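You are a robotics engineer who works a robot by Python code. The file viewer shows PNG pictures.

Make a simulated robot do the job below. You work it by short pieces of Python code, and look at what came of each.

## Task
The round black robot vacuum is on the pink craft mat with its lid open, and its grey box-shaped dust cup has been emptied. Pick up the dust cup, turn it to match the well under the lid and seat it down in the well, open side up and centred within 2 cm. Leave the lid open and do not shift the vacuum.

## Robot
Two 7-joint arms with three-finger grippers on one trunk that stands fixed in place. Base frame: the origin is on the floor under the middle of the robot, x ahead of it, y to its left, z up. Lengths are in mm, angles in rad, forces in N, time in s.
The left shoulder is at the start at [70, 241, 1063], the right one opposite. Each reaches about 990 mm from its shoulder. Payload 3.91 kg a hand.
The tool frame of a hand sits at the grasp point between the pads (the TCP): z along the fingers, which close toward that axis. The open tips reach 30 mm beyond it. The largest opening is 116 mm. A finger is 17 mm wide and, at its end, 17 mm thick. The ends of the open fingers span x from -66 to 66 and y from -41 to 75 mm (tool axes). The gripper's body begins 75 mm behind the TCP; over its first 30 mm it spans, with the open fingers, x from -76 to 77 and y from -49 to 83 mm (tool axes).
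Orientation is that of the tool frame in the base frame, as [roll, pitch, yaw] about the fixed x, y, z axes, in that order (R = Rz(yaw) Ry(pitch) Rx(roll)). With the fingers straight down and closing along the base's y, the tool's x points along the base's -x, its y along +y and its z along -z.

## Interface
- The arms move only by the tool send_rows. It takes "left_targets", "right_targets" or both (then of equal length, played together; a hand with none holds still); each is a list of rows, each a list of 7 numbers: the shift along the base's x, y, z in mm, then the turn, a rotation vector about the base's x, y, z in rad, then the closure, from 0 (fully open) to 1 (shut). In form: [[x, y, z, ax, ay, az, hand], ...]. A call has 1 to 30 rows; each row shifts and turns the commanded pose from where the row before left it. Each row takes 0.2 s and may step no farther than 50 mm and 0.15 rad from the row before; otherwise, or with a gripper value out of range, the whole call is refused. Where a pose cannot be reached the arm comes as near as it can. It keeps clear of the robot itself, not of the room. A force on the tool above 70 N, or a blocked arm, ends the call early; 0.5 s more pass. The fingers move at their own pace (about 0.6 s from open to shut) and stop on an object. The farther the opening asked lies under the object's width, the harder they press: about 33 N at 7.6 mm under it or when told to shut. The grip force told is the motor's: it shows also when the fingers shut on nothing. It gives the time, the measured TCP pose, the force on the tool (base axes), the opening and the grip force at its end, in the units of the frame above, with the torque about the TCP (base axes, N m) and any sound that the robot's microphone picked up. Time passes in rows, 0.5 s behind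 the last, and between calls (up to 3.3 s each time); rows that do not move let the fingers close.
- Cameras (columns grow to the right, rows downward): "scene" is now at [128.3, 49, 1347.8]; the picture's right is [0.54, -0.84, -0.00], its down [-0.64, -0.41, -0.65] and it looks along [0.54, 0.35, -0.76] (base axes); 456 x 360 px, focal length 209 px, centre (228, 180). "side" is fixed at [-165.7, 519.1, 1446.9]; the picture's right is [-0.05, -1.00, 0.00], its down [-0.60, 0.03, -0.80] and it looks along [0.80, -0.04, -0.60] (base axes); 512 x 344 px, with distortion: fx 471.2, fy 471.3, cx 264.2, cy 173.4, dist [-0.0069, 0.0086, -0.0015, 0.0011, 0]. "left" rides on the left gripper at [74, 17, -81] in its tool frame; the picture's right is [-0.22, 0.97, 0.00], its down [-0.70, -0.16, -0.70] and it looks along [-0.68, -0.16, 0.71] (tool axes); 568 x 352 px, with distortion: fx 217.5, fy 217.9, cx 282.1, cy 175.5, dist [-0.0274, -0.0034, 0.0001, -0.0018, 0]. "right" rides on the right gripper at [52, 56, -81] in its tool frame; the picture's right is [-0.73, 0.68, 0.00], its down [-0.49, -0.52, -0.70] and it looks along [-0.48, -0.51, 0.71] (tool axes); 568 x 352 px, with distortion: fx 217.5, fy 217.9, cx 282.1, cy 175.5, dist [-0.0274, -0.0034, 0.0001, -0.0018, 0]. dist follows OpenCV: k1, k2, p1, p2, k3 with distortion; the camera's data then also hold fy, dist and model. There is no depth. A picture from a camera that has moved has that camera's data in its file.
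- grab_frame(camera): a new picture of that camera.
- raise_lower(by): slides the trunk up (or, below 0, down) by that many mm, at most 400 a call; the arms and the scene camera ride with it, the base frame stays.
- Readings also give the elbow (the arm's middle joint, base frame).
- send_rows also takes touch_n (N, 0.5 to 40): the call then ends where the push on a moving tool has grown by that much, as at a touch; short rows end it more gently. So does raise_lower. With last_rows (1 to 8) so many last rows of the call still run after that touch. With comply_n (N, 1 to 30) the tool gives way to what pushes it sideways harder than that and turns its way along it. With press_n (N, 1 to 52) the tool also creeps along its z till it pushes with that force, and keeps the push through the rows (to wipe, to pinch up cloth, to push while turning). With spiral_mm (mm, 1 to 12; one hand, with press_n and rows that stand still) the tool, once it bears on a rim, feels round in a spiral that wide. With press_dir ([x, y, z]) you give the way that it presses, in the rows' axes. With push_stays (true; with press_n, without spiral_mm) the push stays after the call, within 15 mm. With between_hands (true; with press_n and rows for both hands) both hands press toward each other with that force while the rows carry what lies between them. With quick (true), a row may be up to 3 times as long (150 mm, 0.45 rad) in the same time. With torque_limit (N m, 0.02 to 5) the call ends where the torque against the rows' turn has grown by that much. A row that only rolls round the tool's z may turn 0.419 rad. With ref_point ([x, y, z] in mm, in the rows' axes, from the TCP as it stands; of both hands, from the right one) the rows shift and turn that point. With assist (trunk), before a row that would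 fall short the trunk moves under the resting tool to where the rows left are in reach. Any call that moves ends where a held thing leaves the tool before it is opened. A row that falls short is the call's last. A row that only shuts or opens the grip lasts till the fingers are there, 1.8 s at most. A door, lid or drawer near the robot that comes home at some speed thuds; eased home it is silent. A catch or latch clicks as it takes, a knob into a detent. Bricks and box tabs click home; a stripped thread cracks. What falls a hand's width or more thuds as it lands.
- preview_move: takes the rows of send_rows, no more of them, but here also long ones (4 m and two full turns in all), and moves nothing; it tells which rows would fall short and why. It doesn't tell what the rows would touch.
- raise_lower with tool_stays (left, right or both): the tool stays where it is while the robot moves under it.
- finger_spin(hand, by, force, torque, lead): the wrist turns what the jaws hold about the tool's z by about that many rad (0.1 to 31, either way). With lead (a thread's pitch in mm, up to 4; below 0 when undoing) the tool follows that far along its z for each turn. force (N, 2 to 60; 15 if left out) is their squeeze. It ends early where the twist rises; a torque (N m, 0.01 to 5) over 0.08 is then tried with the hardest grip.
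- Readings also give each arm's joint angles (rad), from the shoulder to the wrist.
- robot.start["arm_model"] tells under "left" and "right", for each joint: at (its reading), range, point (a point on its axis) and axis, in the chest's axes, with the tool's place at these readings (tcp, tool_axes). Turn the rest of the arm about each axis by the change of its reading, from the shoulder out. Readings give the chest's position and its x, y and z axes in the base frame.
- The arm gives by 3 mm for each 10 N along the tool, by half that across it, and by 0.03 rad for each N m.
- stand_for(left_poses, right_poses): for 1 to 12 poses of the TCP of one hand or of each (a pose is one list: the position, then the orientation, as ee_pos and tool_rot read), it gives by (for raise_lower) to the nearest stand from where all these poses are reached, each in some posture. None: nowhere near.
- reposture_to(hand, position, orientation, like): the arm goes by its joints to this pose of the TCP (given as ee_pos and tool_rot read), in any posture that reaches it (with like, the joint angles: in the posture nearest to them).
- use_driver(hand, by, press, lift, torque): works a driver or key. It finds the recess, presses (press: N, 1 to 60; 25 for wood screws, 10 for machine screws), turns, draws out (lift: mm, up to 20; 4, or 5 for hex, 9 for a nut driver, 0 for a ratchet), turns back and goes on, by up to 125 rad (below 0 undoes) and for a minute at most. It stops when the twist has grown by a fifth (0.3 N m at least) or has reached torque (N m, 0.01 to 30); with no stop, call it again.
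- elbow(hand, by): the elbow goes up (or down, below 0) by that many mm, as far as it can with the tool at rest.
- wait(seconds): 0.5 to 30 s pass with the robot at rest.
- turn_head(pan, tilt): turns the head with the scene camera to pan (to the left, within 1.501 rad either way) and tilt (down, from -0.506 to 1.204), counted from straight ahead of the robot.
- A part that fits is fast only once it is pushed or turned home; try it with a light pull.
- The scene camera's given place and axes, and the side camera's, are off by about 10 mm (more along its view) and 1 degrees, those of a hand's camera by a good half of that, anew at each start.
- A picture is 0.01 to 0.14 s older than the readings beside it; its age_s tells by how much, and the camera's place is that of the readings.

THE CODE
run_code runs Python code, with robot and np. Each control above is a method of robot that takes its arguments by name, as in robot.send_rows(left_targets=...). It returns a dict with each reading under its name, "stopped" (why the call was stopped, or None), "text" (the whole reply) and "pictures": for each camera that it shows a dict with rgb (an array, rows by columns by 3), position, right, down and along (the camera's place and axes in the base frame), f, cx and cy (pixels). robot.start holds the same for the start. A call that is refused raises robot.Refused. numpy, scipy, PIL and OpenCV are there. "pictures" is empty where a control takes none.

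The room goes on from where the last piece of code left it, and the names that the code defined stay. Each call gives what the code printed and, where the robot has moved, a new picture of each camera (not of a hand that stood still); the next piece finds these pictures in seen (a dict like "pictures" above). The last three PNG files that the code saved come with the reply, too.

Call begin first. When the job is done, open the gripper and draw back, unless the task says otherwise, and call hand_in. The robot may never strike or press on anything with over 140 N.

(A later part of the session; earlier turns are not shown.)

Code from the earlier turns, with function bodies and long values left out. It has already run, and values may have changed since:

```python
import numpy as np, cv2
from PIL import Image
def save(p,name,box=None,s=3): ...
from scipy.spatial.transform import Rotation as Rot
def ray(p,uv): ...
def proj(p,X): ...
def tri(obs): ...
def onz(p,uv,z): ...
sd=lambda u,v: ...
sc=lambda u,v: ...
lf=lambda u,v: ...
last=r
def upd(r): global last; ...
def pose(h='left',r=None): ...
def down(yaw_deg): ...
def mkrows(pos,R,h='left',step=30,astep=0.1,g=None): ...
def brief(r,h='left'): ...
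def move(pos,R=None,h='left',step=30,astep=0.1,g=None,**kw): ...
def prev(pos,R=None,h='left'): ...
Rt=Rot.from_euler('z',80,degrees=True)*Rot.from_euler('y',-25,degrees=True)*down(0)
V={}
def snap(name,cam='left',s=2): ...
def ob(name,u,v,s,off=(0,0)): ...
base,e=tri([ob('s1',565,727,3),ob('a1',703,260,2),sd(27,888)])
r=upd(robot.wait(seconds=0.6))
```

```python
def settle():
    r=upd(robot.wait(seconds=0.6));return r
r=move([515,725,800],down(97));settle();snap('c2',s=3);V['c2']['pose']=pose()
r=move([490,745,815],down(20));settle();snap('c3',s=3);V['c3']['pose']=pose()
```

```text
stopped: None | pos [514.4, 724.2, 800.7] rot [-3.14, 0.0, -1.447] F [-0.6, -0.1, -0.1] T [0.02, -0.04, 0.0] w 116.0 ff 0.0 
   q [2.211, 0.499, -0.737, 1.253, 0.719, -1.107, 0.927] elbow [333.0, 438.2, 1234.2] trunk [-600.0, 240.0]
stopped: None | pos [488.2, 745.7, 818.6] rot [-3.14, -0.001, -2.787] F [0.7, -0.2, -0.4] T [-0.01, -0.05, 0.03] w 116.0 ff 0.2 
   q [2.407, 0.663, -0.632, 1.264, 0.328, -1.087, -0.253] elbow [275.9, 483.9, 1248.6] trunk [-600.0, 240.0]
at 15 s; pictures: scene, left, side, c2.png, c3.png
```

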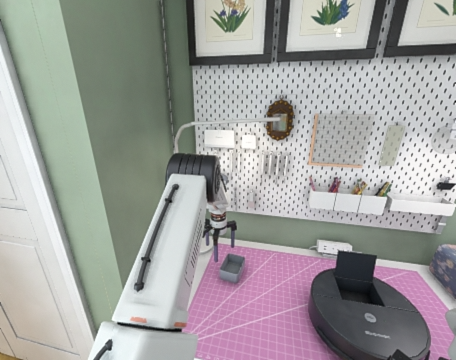

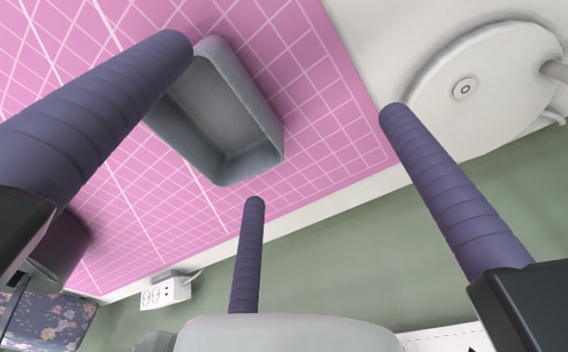

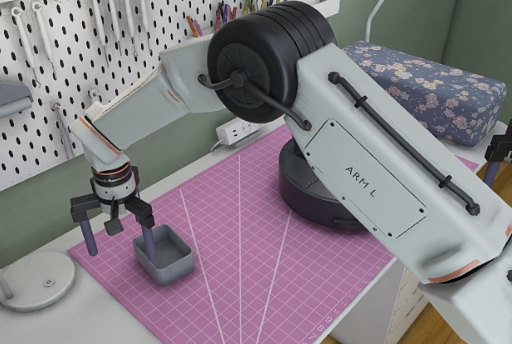

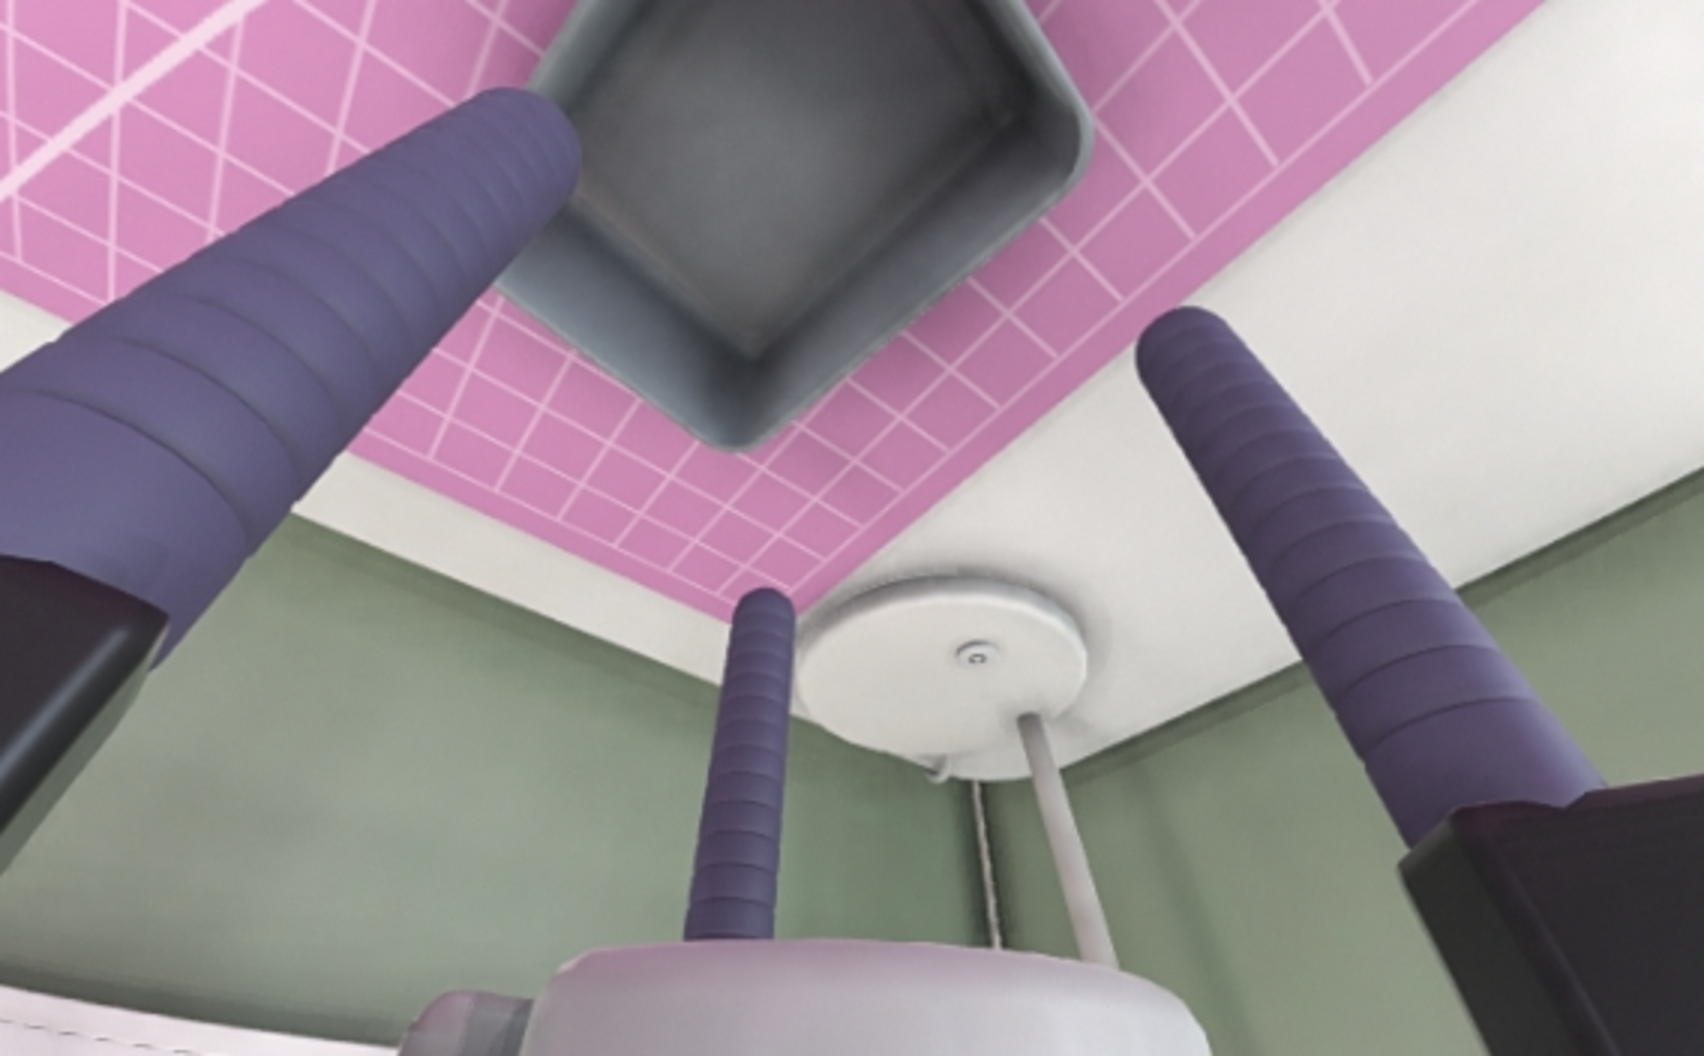

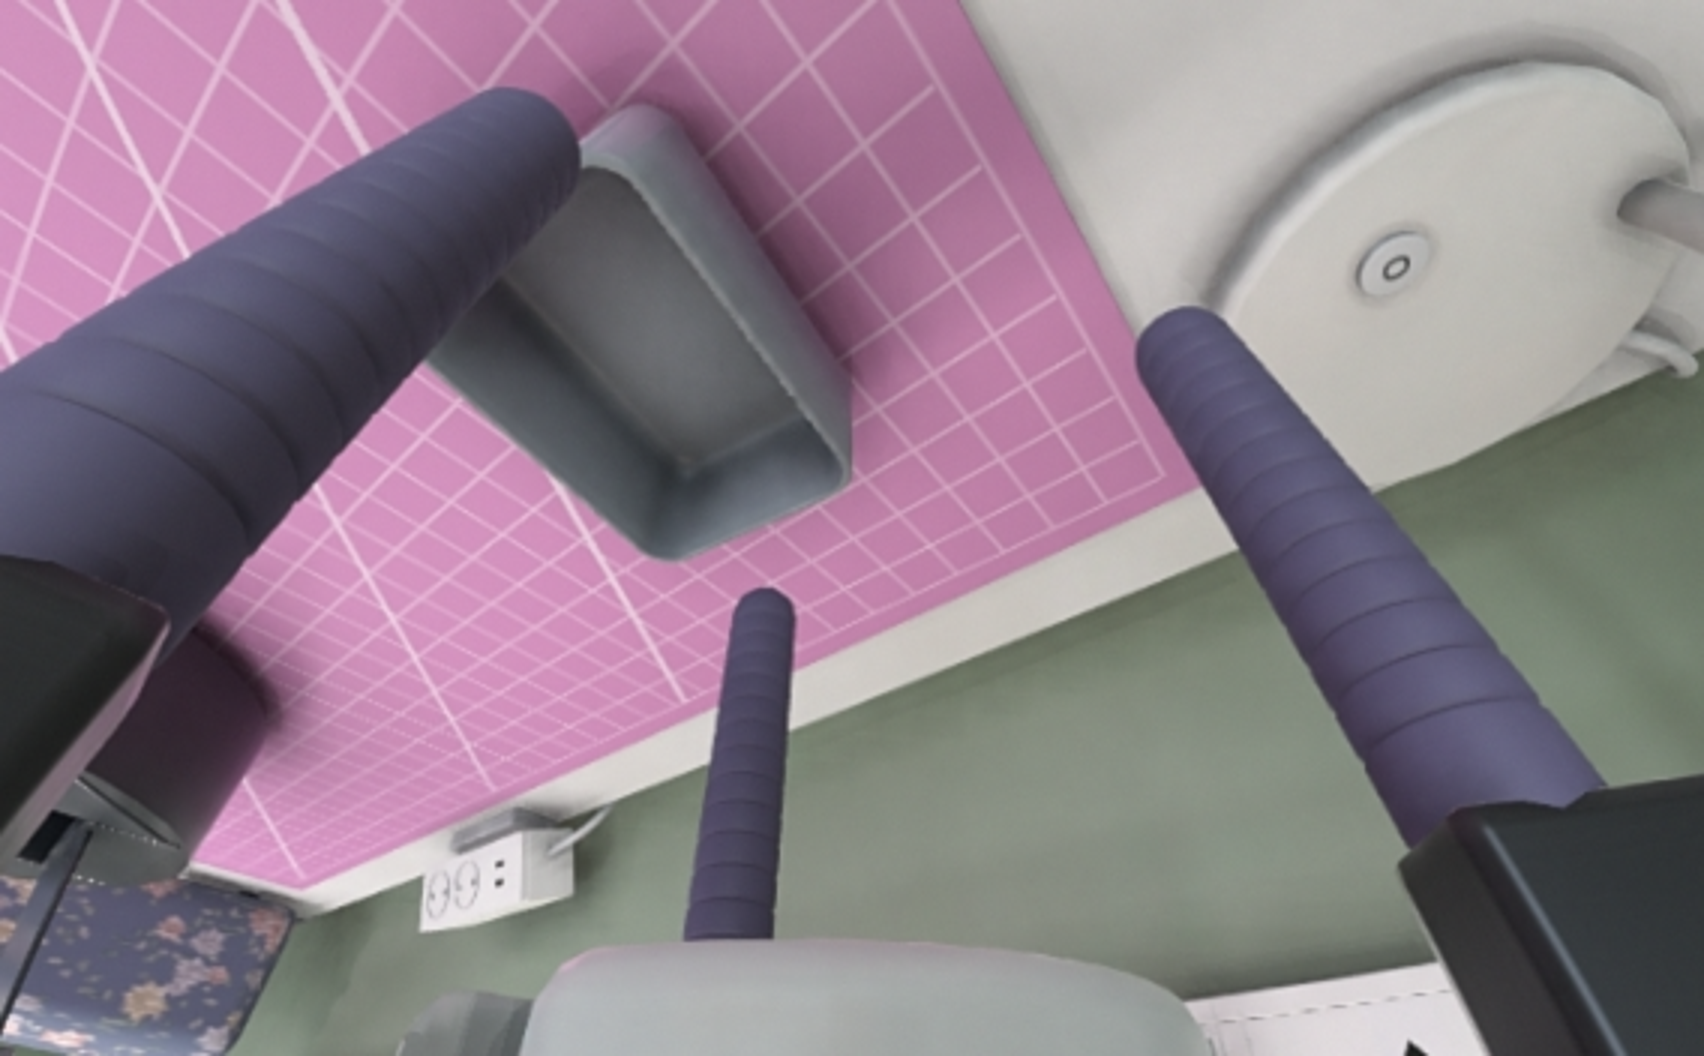

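```python
print(last['text'])
print('bl',tri([ob('c1',880,545,3),ob('c2',735,452,3),ob('a1',612,227,2),lf(1033,55),sd(308,755)]))
print('fl',tri([ob('c1',1104,400,3),ob('c2',1093,130,3),ob('a1',694,152,2),sd(378,852)]))
print('br',tri([ob('c1',746,440,3),ob('a1',542,206,2),lf(900,152),sd(408,704)]))
print('fr',tri([ob('c1',980,248,3),ob('a1',620,110,2),lf(826,25),sd(487,790)]))
print('lampbtn',tri([ob('c1',966,616,3),ob('c2',976,657,3),ob('c3',1396,266,3),ob('a1',671,237,2)]))
print('mat corner',tri([ob('c1',795,584,3),ob('c3',1165,476,3),lf(1059,98)]))
p,R=V['c3']['pose']
for a in (90,210,330):
    X=p+R.apply([66.5*np.cos(np.radians(a)),66.5*np.sin(np.radians(a)),21.5])
    print(a,X,(proj(V['c3'],X)+.5)*3,proj(seen['side'],X))
save(seen['side'],'side.png',(40,130,260,320),s=6)
```

```text
t: 14.6
left_ee_pos: [488.3, 745.6, 818.7]
left_tool_rot: [-3.14, -0.001, -2.787]
left_force: [1.0, 0.5, -0.7]
left_mean force: [-0.06, 0.14, 0.18]
left_ft_torque: [0.0, -0.01, 0.01]
left_gripper_width: 116.0
left_finger_force: 0.1
left_joint angles: [2.407, 0.663, -0.632, 1.264, 0.328, -1.089, -0.253]
left_elbow: [275.9, 483.9, 1248.6]
right_ee_pos: [431.9, 43.1, 948.3]
right_tool_rot: [-3.138, -0.001, 3.141]
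right_force: [-0.3, 0.2, 0.3]
right_mean force: [0.13, -0.28, -0.19]
right_ft_torque: [0.0, 0.01, 0.01]
right_gripper_width: 116.1
right_finger_force: 0.0
right_joint angles: [2.135, 0.353, 1.326, 1.984, 1.571, 1.604, -2.107]
right_elbow: [376.9, -337.6, 1248.7]
trunk travel left (down, up): [-600.0, 240.0]
chest position: [3.3, 1.6, 1063.0]
chest axes: [[1.0, 0.0, -0.0037], [0.0, 1.0, -0.0022], [0.0037, 0.0022, 1.0]]
head pan, tilt: [1.0, 0.349]
bl (array([525.573, 804.329, 735.079]), [10.8, 48.0, 10.3, 14.7, 15.6])
fl (array([440.291, 729.29 , 742.35 ]), [12.1, 47.9, 12.8, 26.4])
br (array([566.872, 755.163, 733.772]), [1.3, 0.6, 6.0, 6.4])
fr (array([477.863, 687.285, 739.726]), [2.3, 2.5, 3.6, 6.1])
lampbtn (array([471.614, 921.177, 696.695]), [1.7, 1.2, 1.6, 1.7])
mat corner (array([570.43 , 893.789, 685.536]), [2.5, 1.1, 3.2])
90 [465.202 807.923 797.094] [[1210.055  375.323]] [[ 95.029 251.529]]
210 [553.844 734.375 797.195] [[770.674 639.581]] [[141.911 218.349]]
330 [445.829 694.383 797.311] [[523.408 163.638]] [[154.349 257.112]]
at 15 s; pictures: side.png
```

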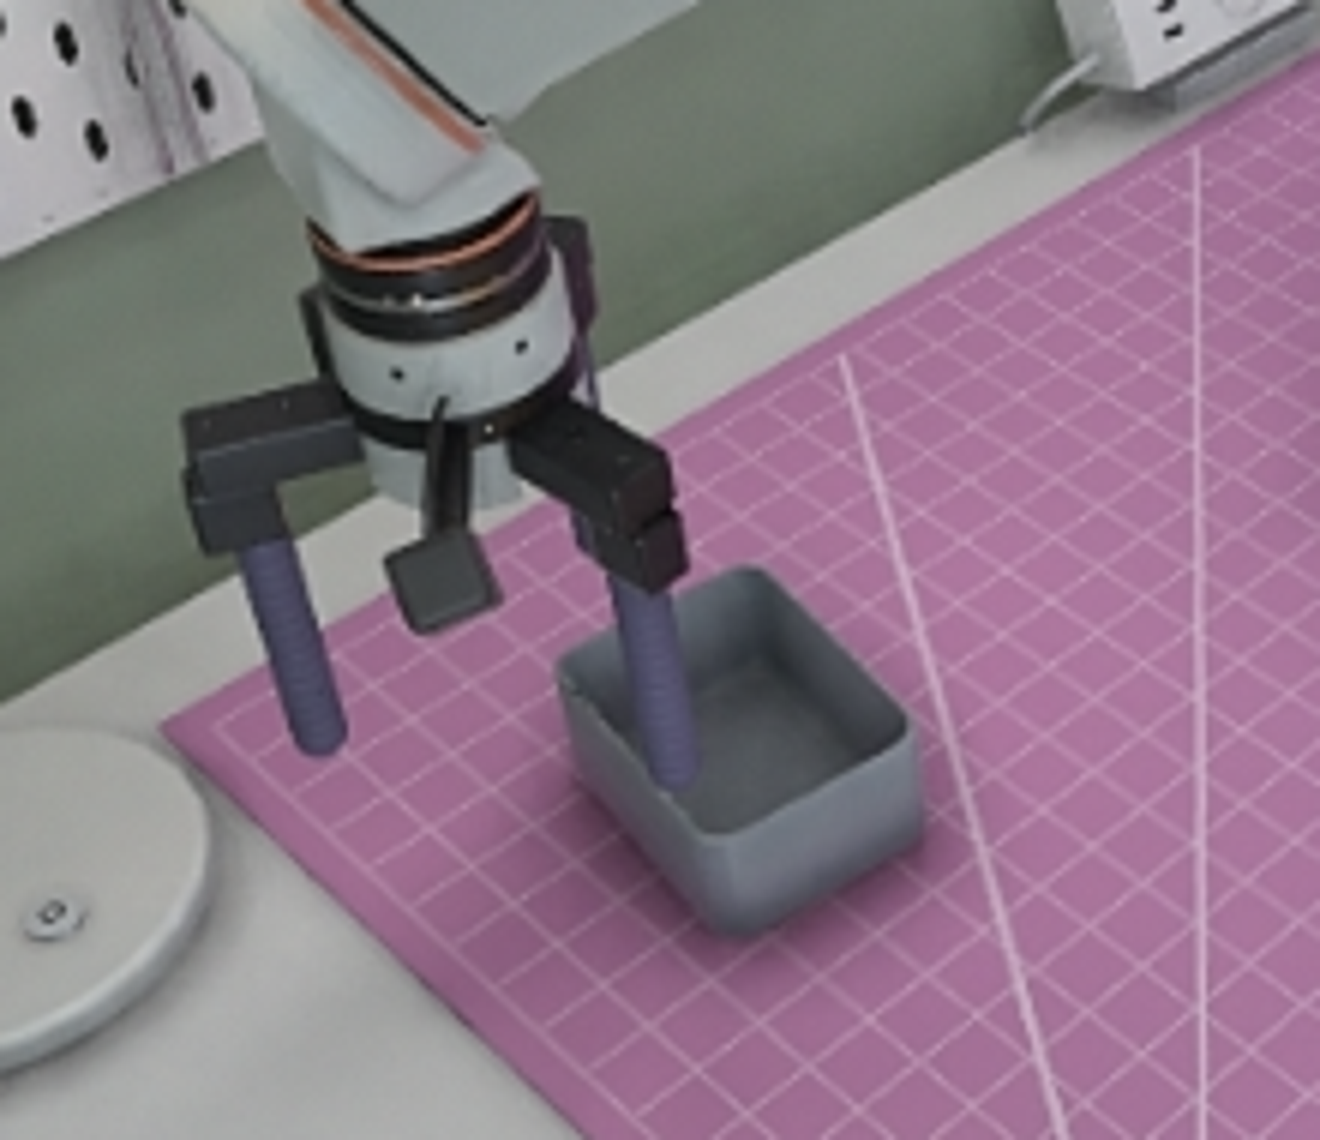

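```python
from scipy.optimize import least_squares
def sdf(q,L,W,rc):
    d=np.abs(q)-np.array([L/2-rc,W/2-rc])
    return np.linalg.norm(np.maximum(d,0),axis=-1)+np.minimum(d.max(-1),0)-rc
def rimres(par,obs):
    cx,cy,th,z,L,W,rc=par
    X=np.array([onz(p,uv,z)[:2] for p,uv in obs])-[cx,cy]
    c,s=np.cos(th),np.sin(th)
    return sdf(X@np.array([[c,-s],[s,c]]),L,W,rc)
o1=[ob('c1',u,v,3) for u,v in [(746,440),(790,484),(840,523),(880,545),(930,520),(1000,475),(1060,437),(1104,400),(1075,345),(1030,286),(980,246),(930,272),(860,333),(790,393)]]
o2=[ob('c2',u,v,3) for u,v in [(500,292),(600,366),(690,432),(735,452),(790,426),(900,337),(1000,254),(1070,192),(1093,130),(1060,55),(1030,3),(575,3),(535,68)]]
o3=[ob('c3',u,v,3) for u,v in [(430,362),(520,446),(620,536),(670,561),(740,535),(810,506),(850,475),(810,410),(730,300),(660,203),(605,160)]]
f=least_squares(lambda x:rimres(x,o2+o3),[510,700,0.65,738,105,80,10]);print(f.x,np.degrees(f.x[2]),f.fun.round(1))
cup=f.x.copy()
f1=least_squares(lambda x:rimres([*x[:3],cup[3],*x[3:]],o1),[500,750,0.65,105,80,10]);print(f1.x,np.degrees(f1.x[2]),f1.fun.round(1))
def outline(par,n=8):
    cx,cy,th,z,L,W,rc=par;pts=[]
    for k,(sx,sy) in enumerate([(1,1),(-1,1),(-1,-1),(1,-1)]):
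        for a in np.linspace(0,np.pi/2,n)+k*np.pi/2:
            pts.append([sx*(L/2-rc)+rc*np.cos(a),sy*(W/2-rc)+rc*np.sin(a)])
    c,s=np.cos(th),np.sin(th)
    Q=np.array(pts)@np.array([[c,s],[-s,c]])+[cx,cy]
    return np.c_[Q,np.full(len(Q),z)]
def overlay(p,polys,name,s=3,box=None,gamma=1.0):
    rgb=(255*(np.asarray(p['rgb'])/255.)**gamma).astype(np.uint8)
    im=cv2.resize(rgb,None,fx=s,fy=s,interpolation=cv2.INTER_CUBIC)
    cols=[(255,255,0),(0,255,255),(0,255,0),(255,0,0)]
    for i,X in enumerate(polys):
        X=np.array(X);X=np.concatenate([np.linspace(a,b,6) for a,b in zip(X,np.roll(X,-1,0))])
        uv=((proj(p,X)+.5)*s-.5)
        cv2.polylines(im,[(uv*16).astype(np.int32)],True,cols[i%4],1,cv2.LINE_AA,4)
    if box: im=im[box[1]*s:box[3]*s,box[0]*s:box[2]*s]
    Image.fromarray(im).save(name)
b=cup.copy();b[3]=686
overlay(V['c3'],[outline(cup),outline(b)],'o3.png',5,(100,0,350,220))
overlay(seen['side'],[outline(cup),outline(b)],'os.png',8,(110,200,220,310))
```

```text
[529.238 691.487   0.646 737.563 115.805  85.745  14.171] 37.03090192237385 [ 1.6  1.5  1.2  1.7  0.8  0.7  0.3 -0.3 -0.2 -0.2 -0.1  1.3  1.1 -1.5
 -0.3  0.3 -1.4 -2.3 -1.9 -0.6 -0.8 -0.8 -0.8  0.6]
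[499.101 749.548   0.652 116.615  84.668  12.24 ] 37.383785742642104 [ 0.1 -0.4  0.1  0.3  0.  -0.2 -0.1  0.1  0.2  0.2 -0.6  0.3  0.   0.1]
at 15 s; pictures: o3.png, os.png
```

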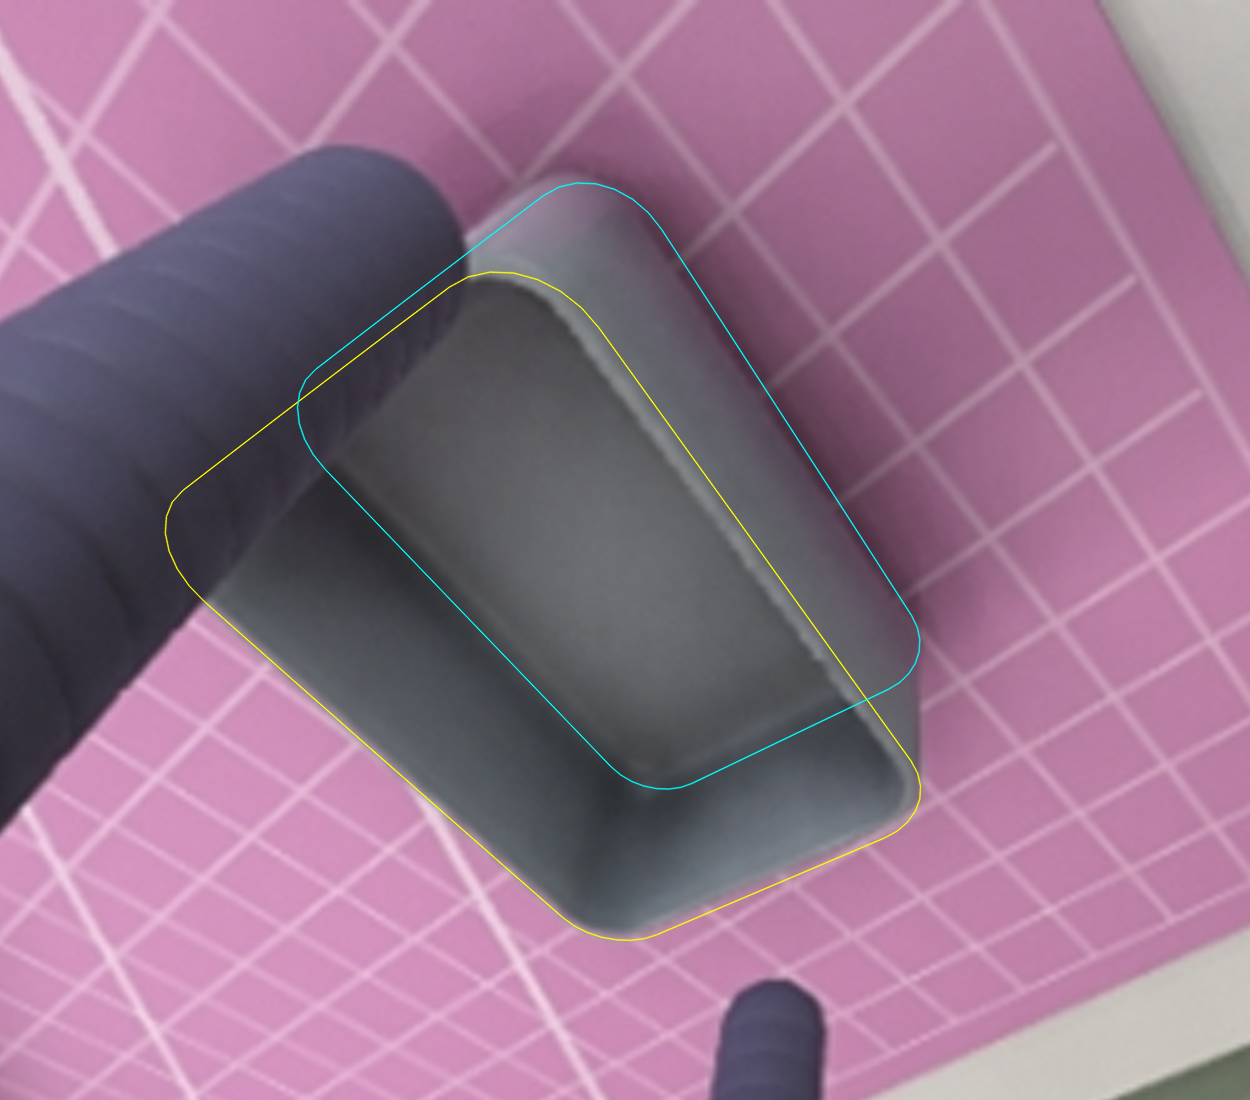

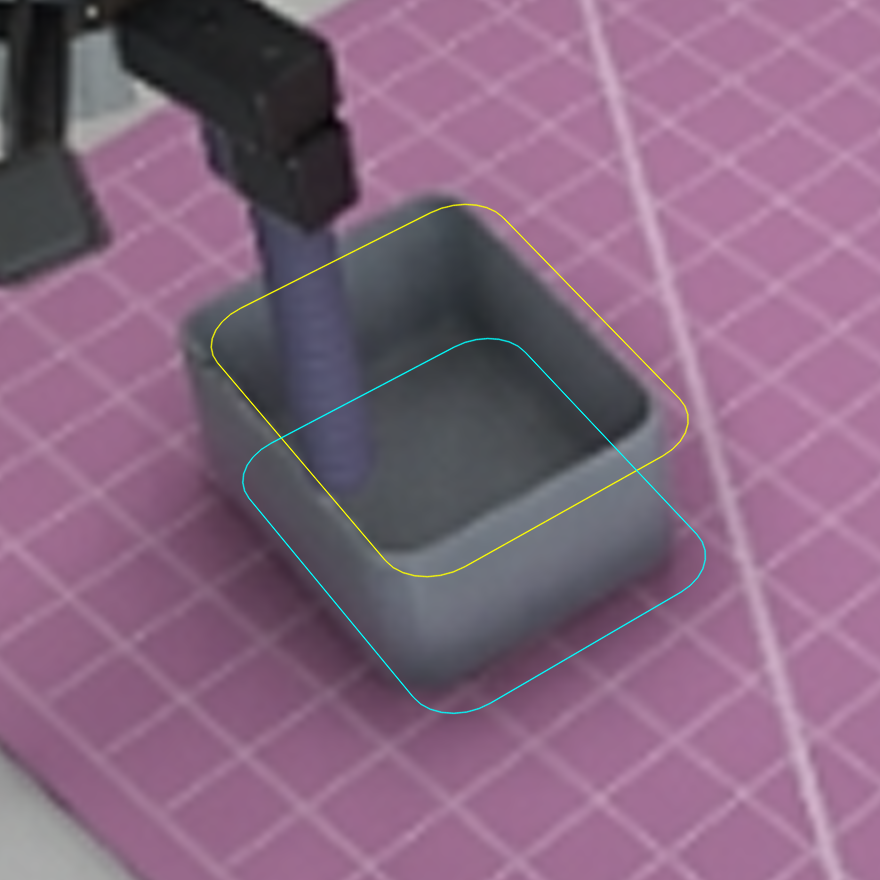

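```python
def snapp(name,s=3):
    settle();snap(name,s=s);V[name]['pose']=pose()
r=move([520,660,880],down(20))
prev([700,330,930],down(20))
r=move([600,500,930],down(20))
r=move([700,320,930],down(20));snapp('w1')
```

```text
stopped: None | pos [519.3, 658.0, 880.4] rot [3.135, 0.001, -2.796] F [0.2, 0.2, 0.7] T [-0.02, 0.03, 0.02] w 116.0 ff 0.1 
   q [2.527, 0.457, -0.623, 1.454, 0.346, -1.094, -0.141] elbow [279.4, 423.7, 1312.4] trunk [-600.0, 240.0]
every row is in reach
stopped: None | pos [601.1, 501.2, 928.8] rot [-3.138, -0.002, -2.792] F [0.1, -0.2, -0.1] T [-0.03, 0.01, 0.02] w 116.0 ff 0.1 
   q [2.531, 0.187, -0.456, 1.524, 0.463, -1.168, 0.112] elbow [301.4, 324.8, 1341.9] trunk [-600.0, 240.0]
stopped: None | pos [698.7, 323.0, 932.4] rot [-3.136, -0.003, -2.795] F [-0.3, 0.5, 1.2] T [-0.06, -0.02, -0.01] w 116.0 ff 0.1 
   q [2.393, -0.047, -0.262, 1.337, 0.6, -1.283, 0.428] elbow [345.0, 231.5, 1314.1] trunk [-600.0, 240.0]
at 20 s; pictures: scene, left, side, w1.png
```

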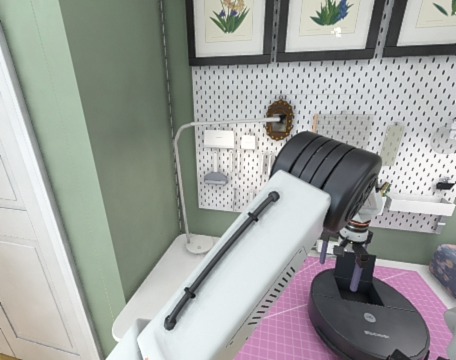

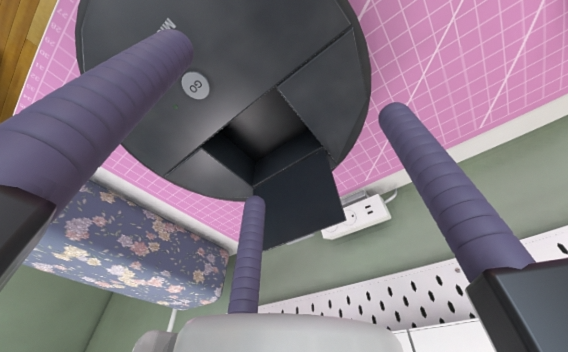

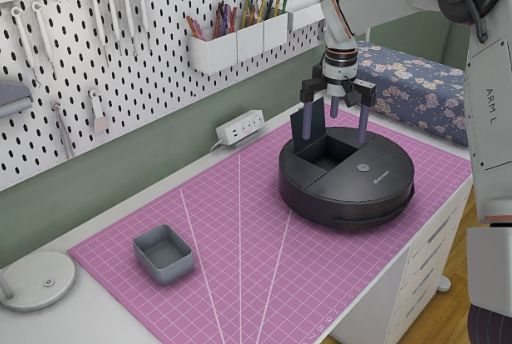

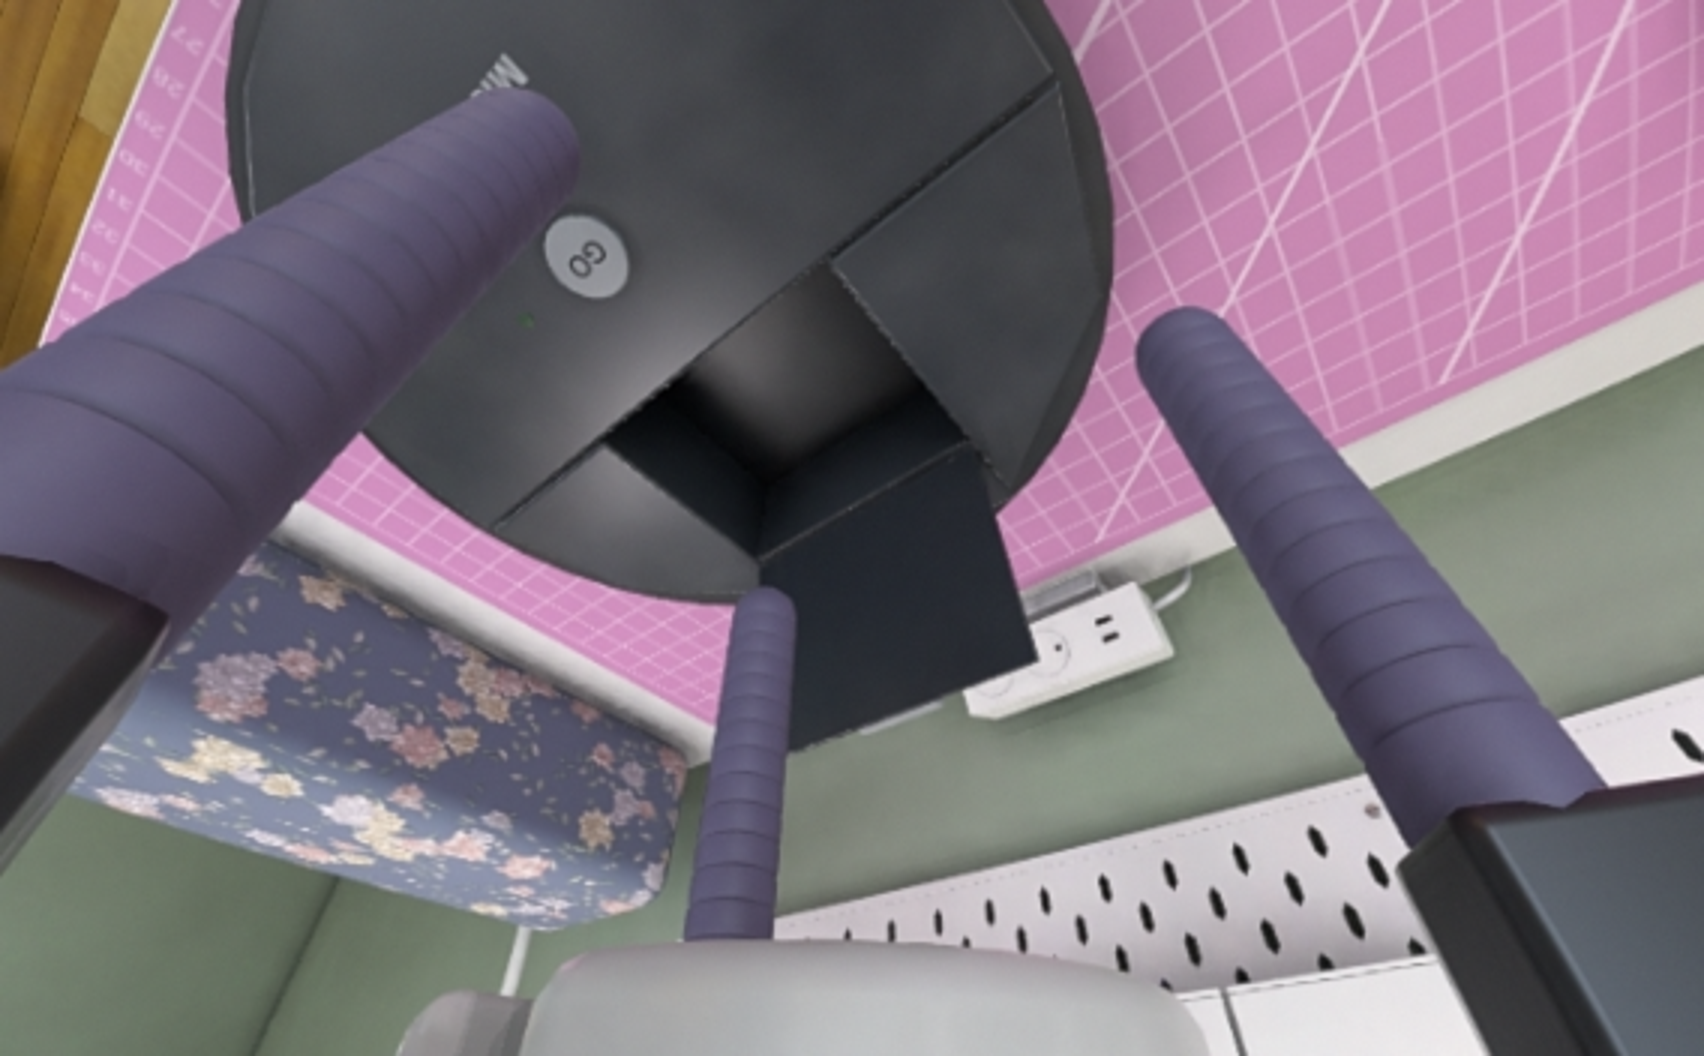

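```python
def gsave(name,s=3,gamma=0.55,box=None): overlay(V[name],[],name+'.png',s,box,gamma)
prev([740,270,880],down(70))
r=move([740,270,930],down(70))
r=move([735,255,880],down(70));snapp('w2');gsave('w2')
r=move([700,330,880],down(-15),step=20);snapp('w3');gsave('w3')
gsave('w1')
```

```text
every row is in reach
stopped: None | pos [741.6, 268.0, 928.3] rot [3.135, 0.006, -1.918] F [-0.1, 0.6, -0.5] T [0.0, 0.03, 0.01] w 116.0 ff 0.1 
   q [2.262, -0.182, -0.347, 1.147, 0.806, -1.412, 1.379] elbow [372.8, 185.0, 1271.3] trunk [-600.0, 240.0]
stopped: None | pos [733.5, 254.7, 878.6] rot [-3.137, 0.001, -1.917] F [0.5, -0.9, 0.1] T [-0.02, -0.02, 0.0] w 116.0 ff 0.0 
   q [2.227, -0.216, -0.344, 1.227, 0.813, -1.279, 1.311] elbow [377.9, 174.9, 1256.5] trunk [-600.0, 240.0]
stopped: None | pos [701.6, 330.2, 880.9] rot [3.135, 0.001, 2.879] F [0.0, 1.0, -0.4] T [0.01, 0.01, -0.02] w 116.0 ff 0.0 
   q [2.334, 0.037, -0.169, 1.353, 0.424, -1.152, -0.152] elbow [357.1, 259.8, 1294.7] trunk [-600.0, 240.0]
at 29 s; pictures: scene, left, side, w2.png, w3.png, w1.png
```

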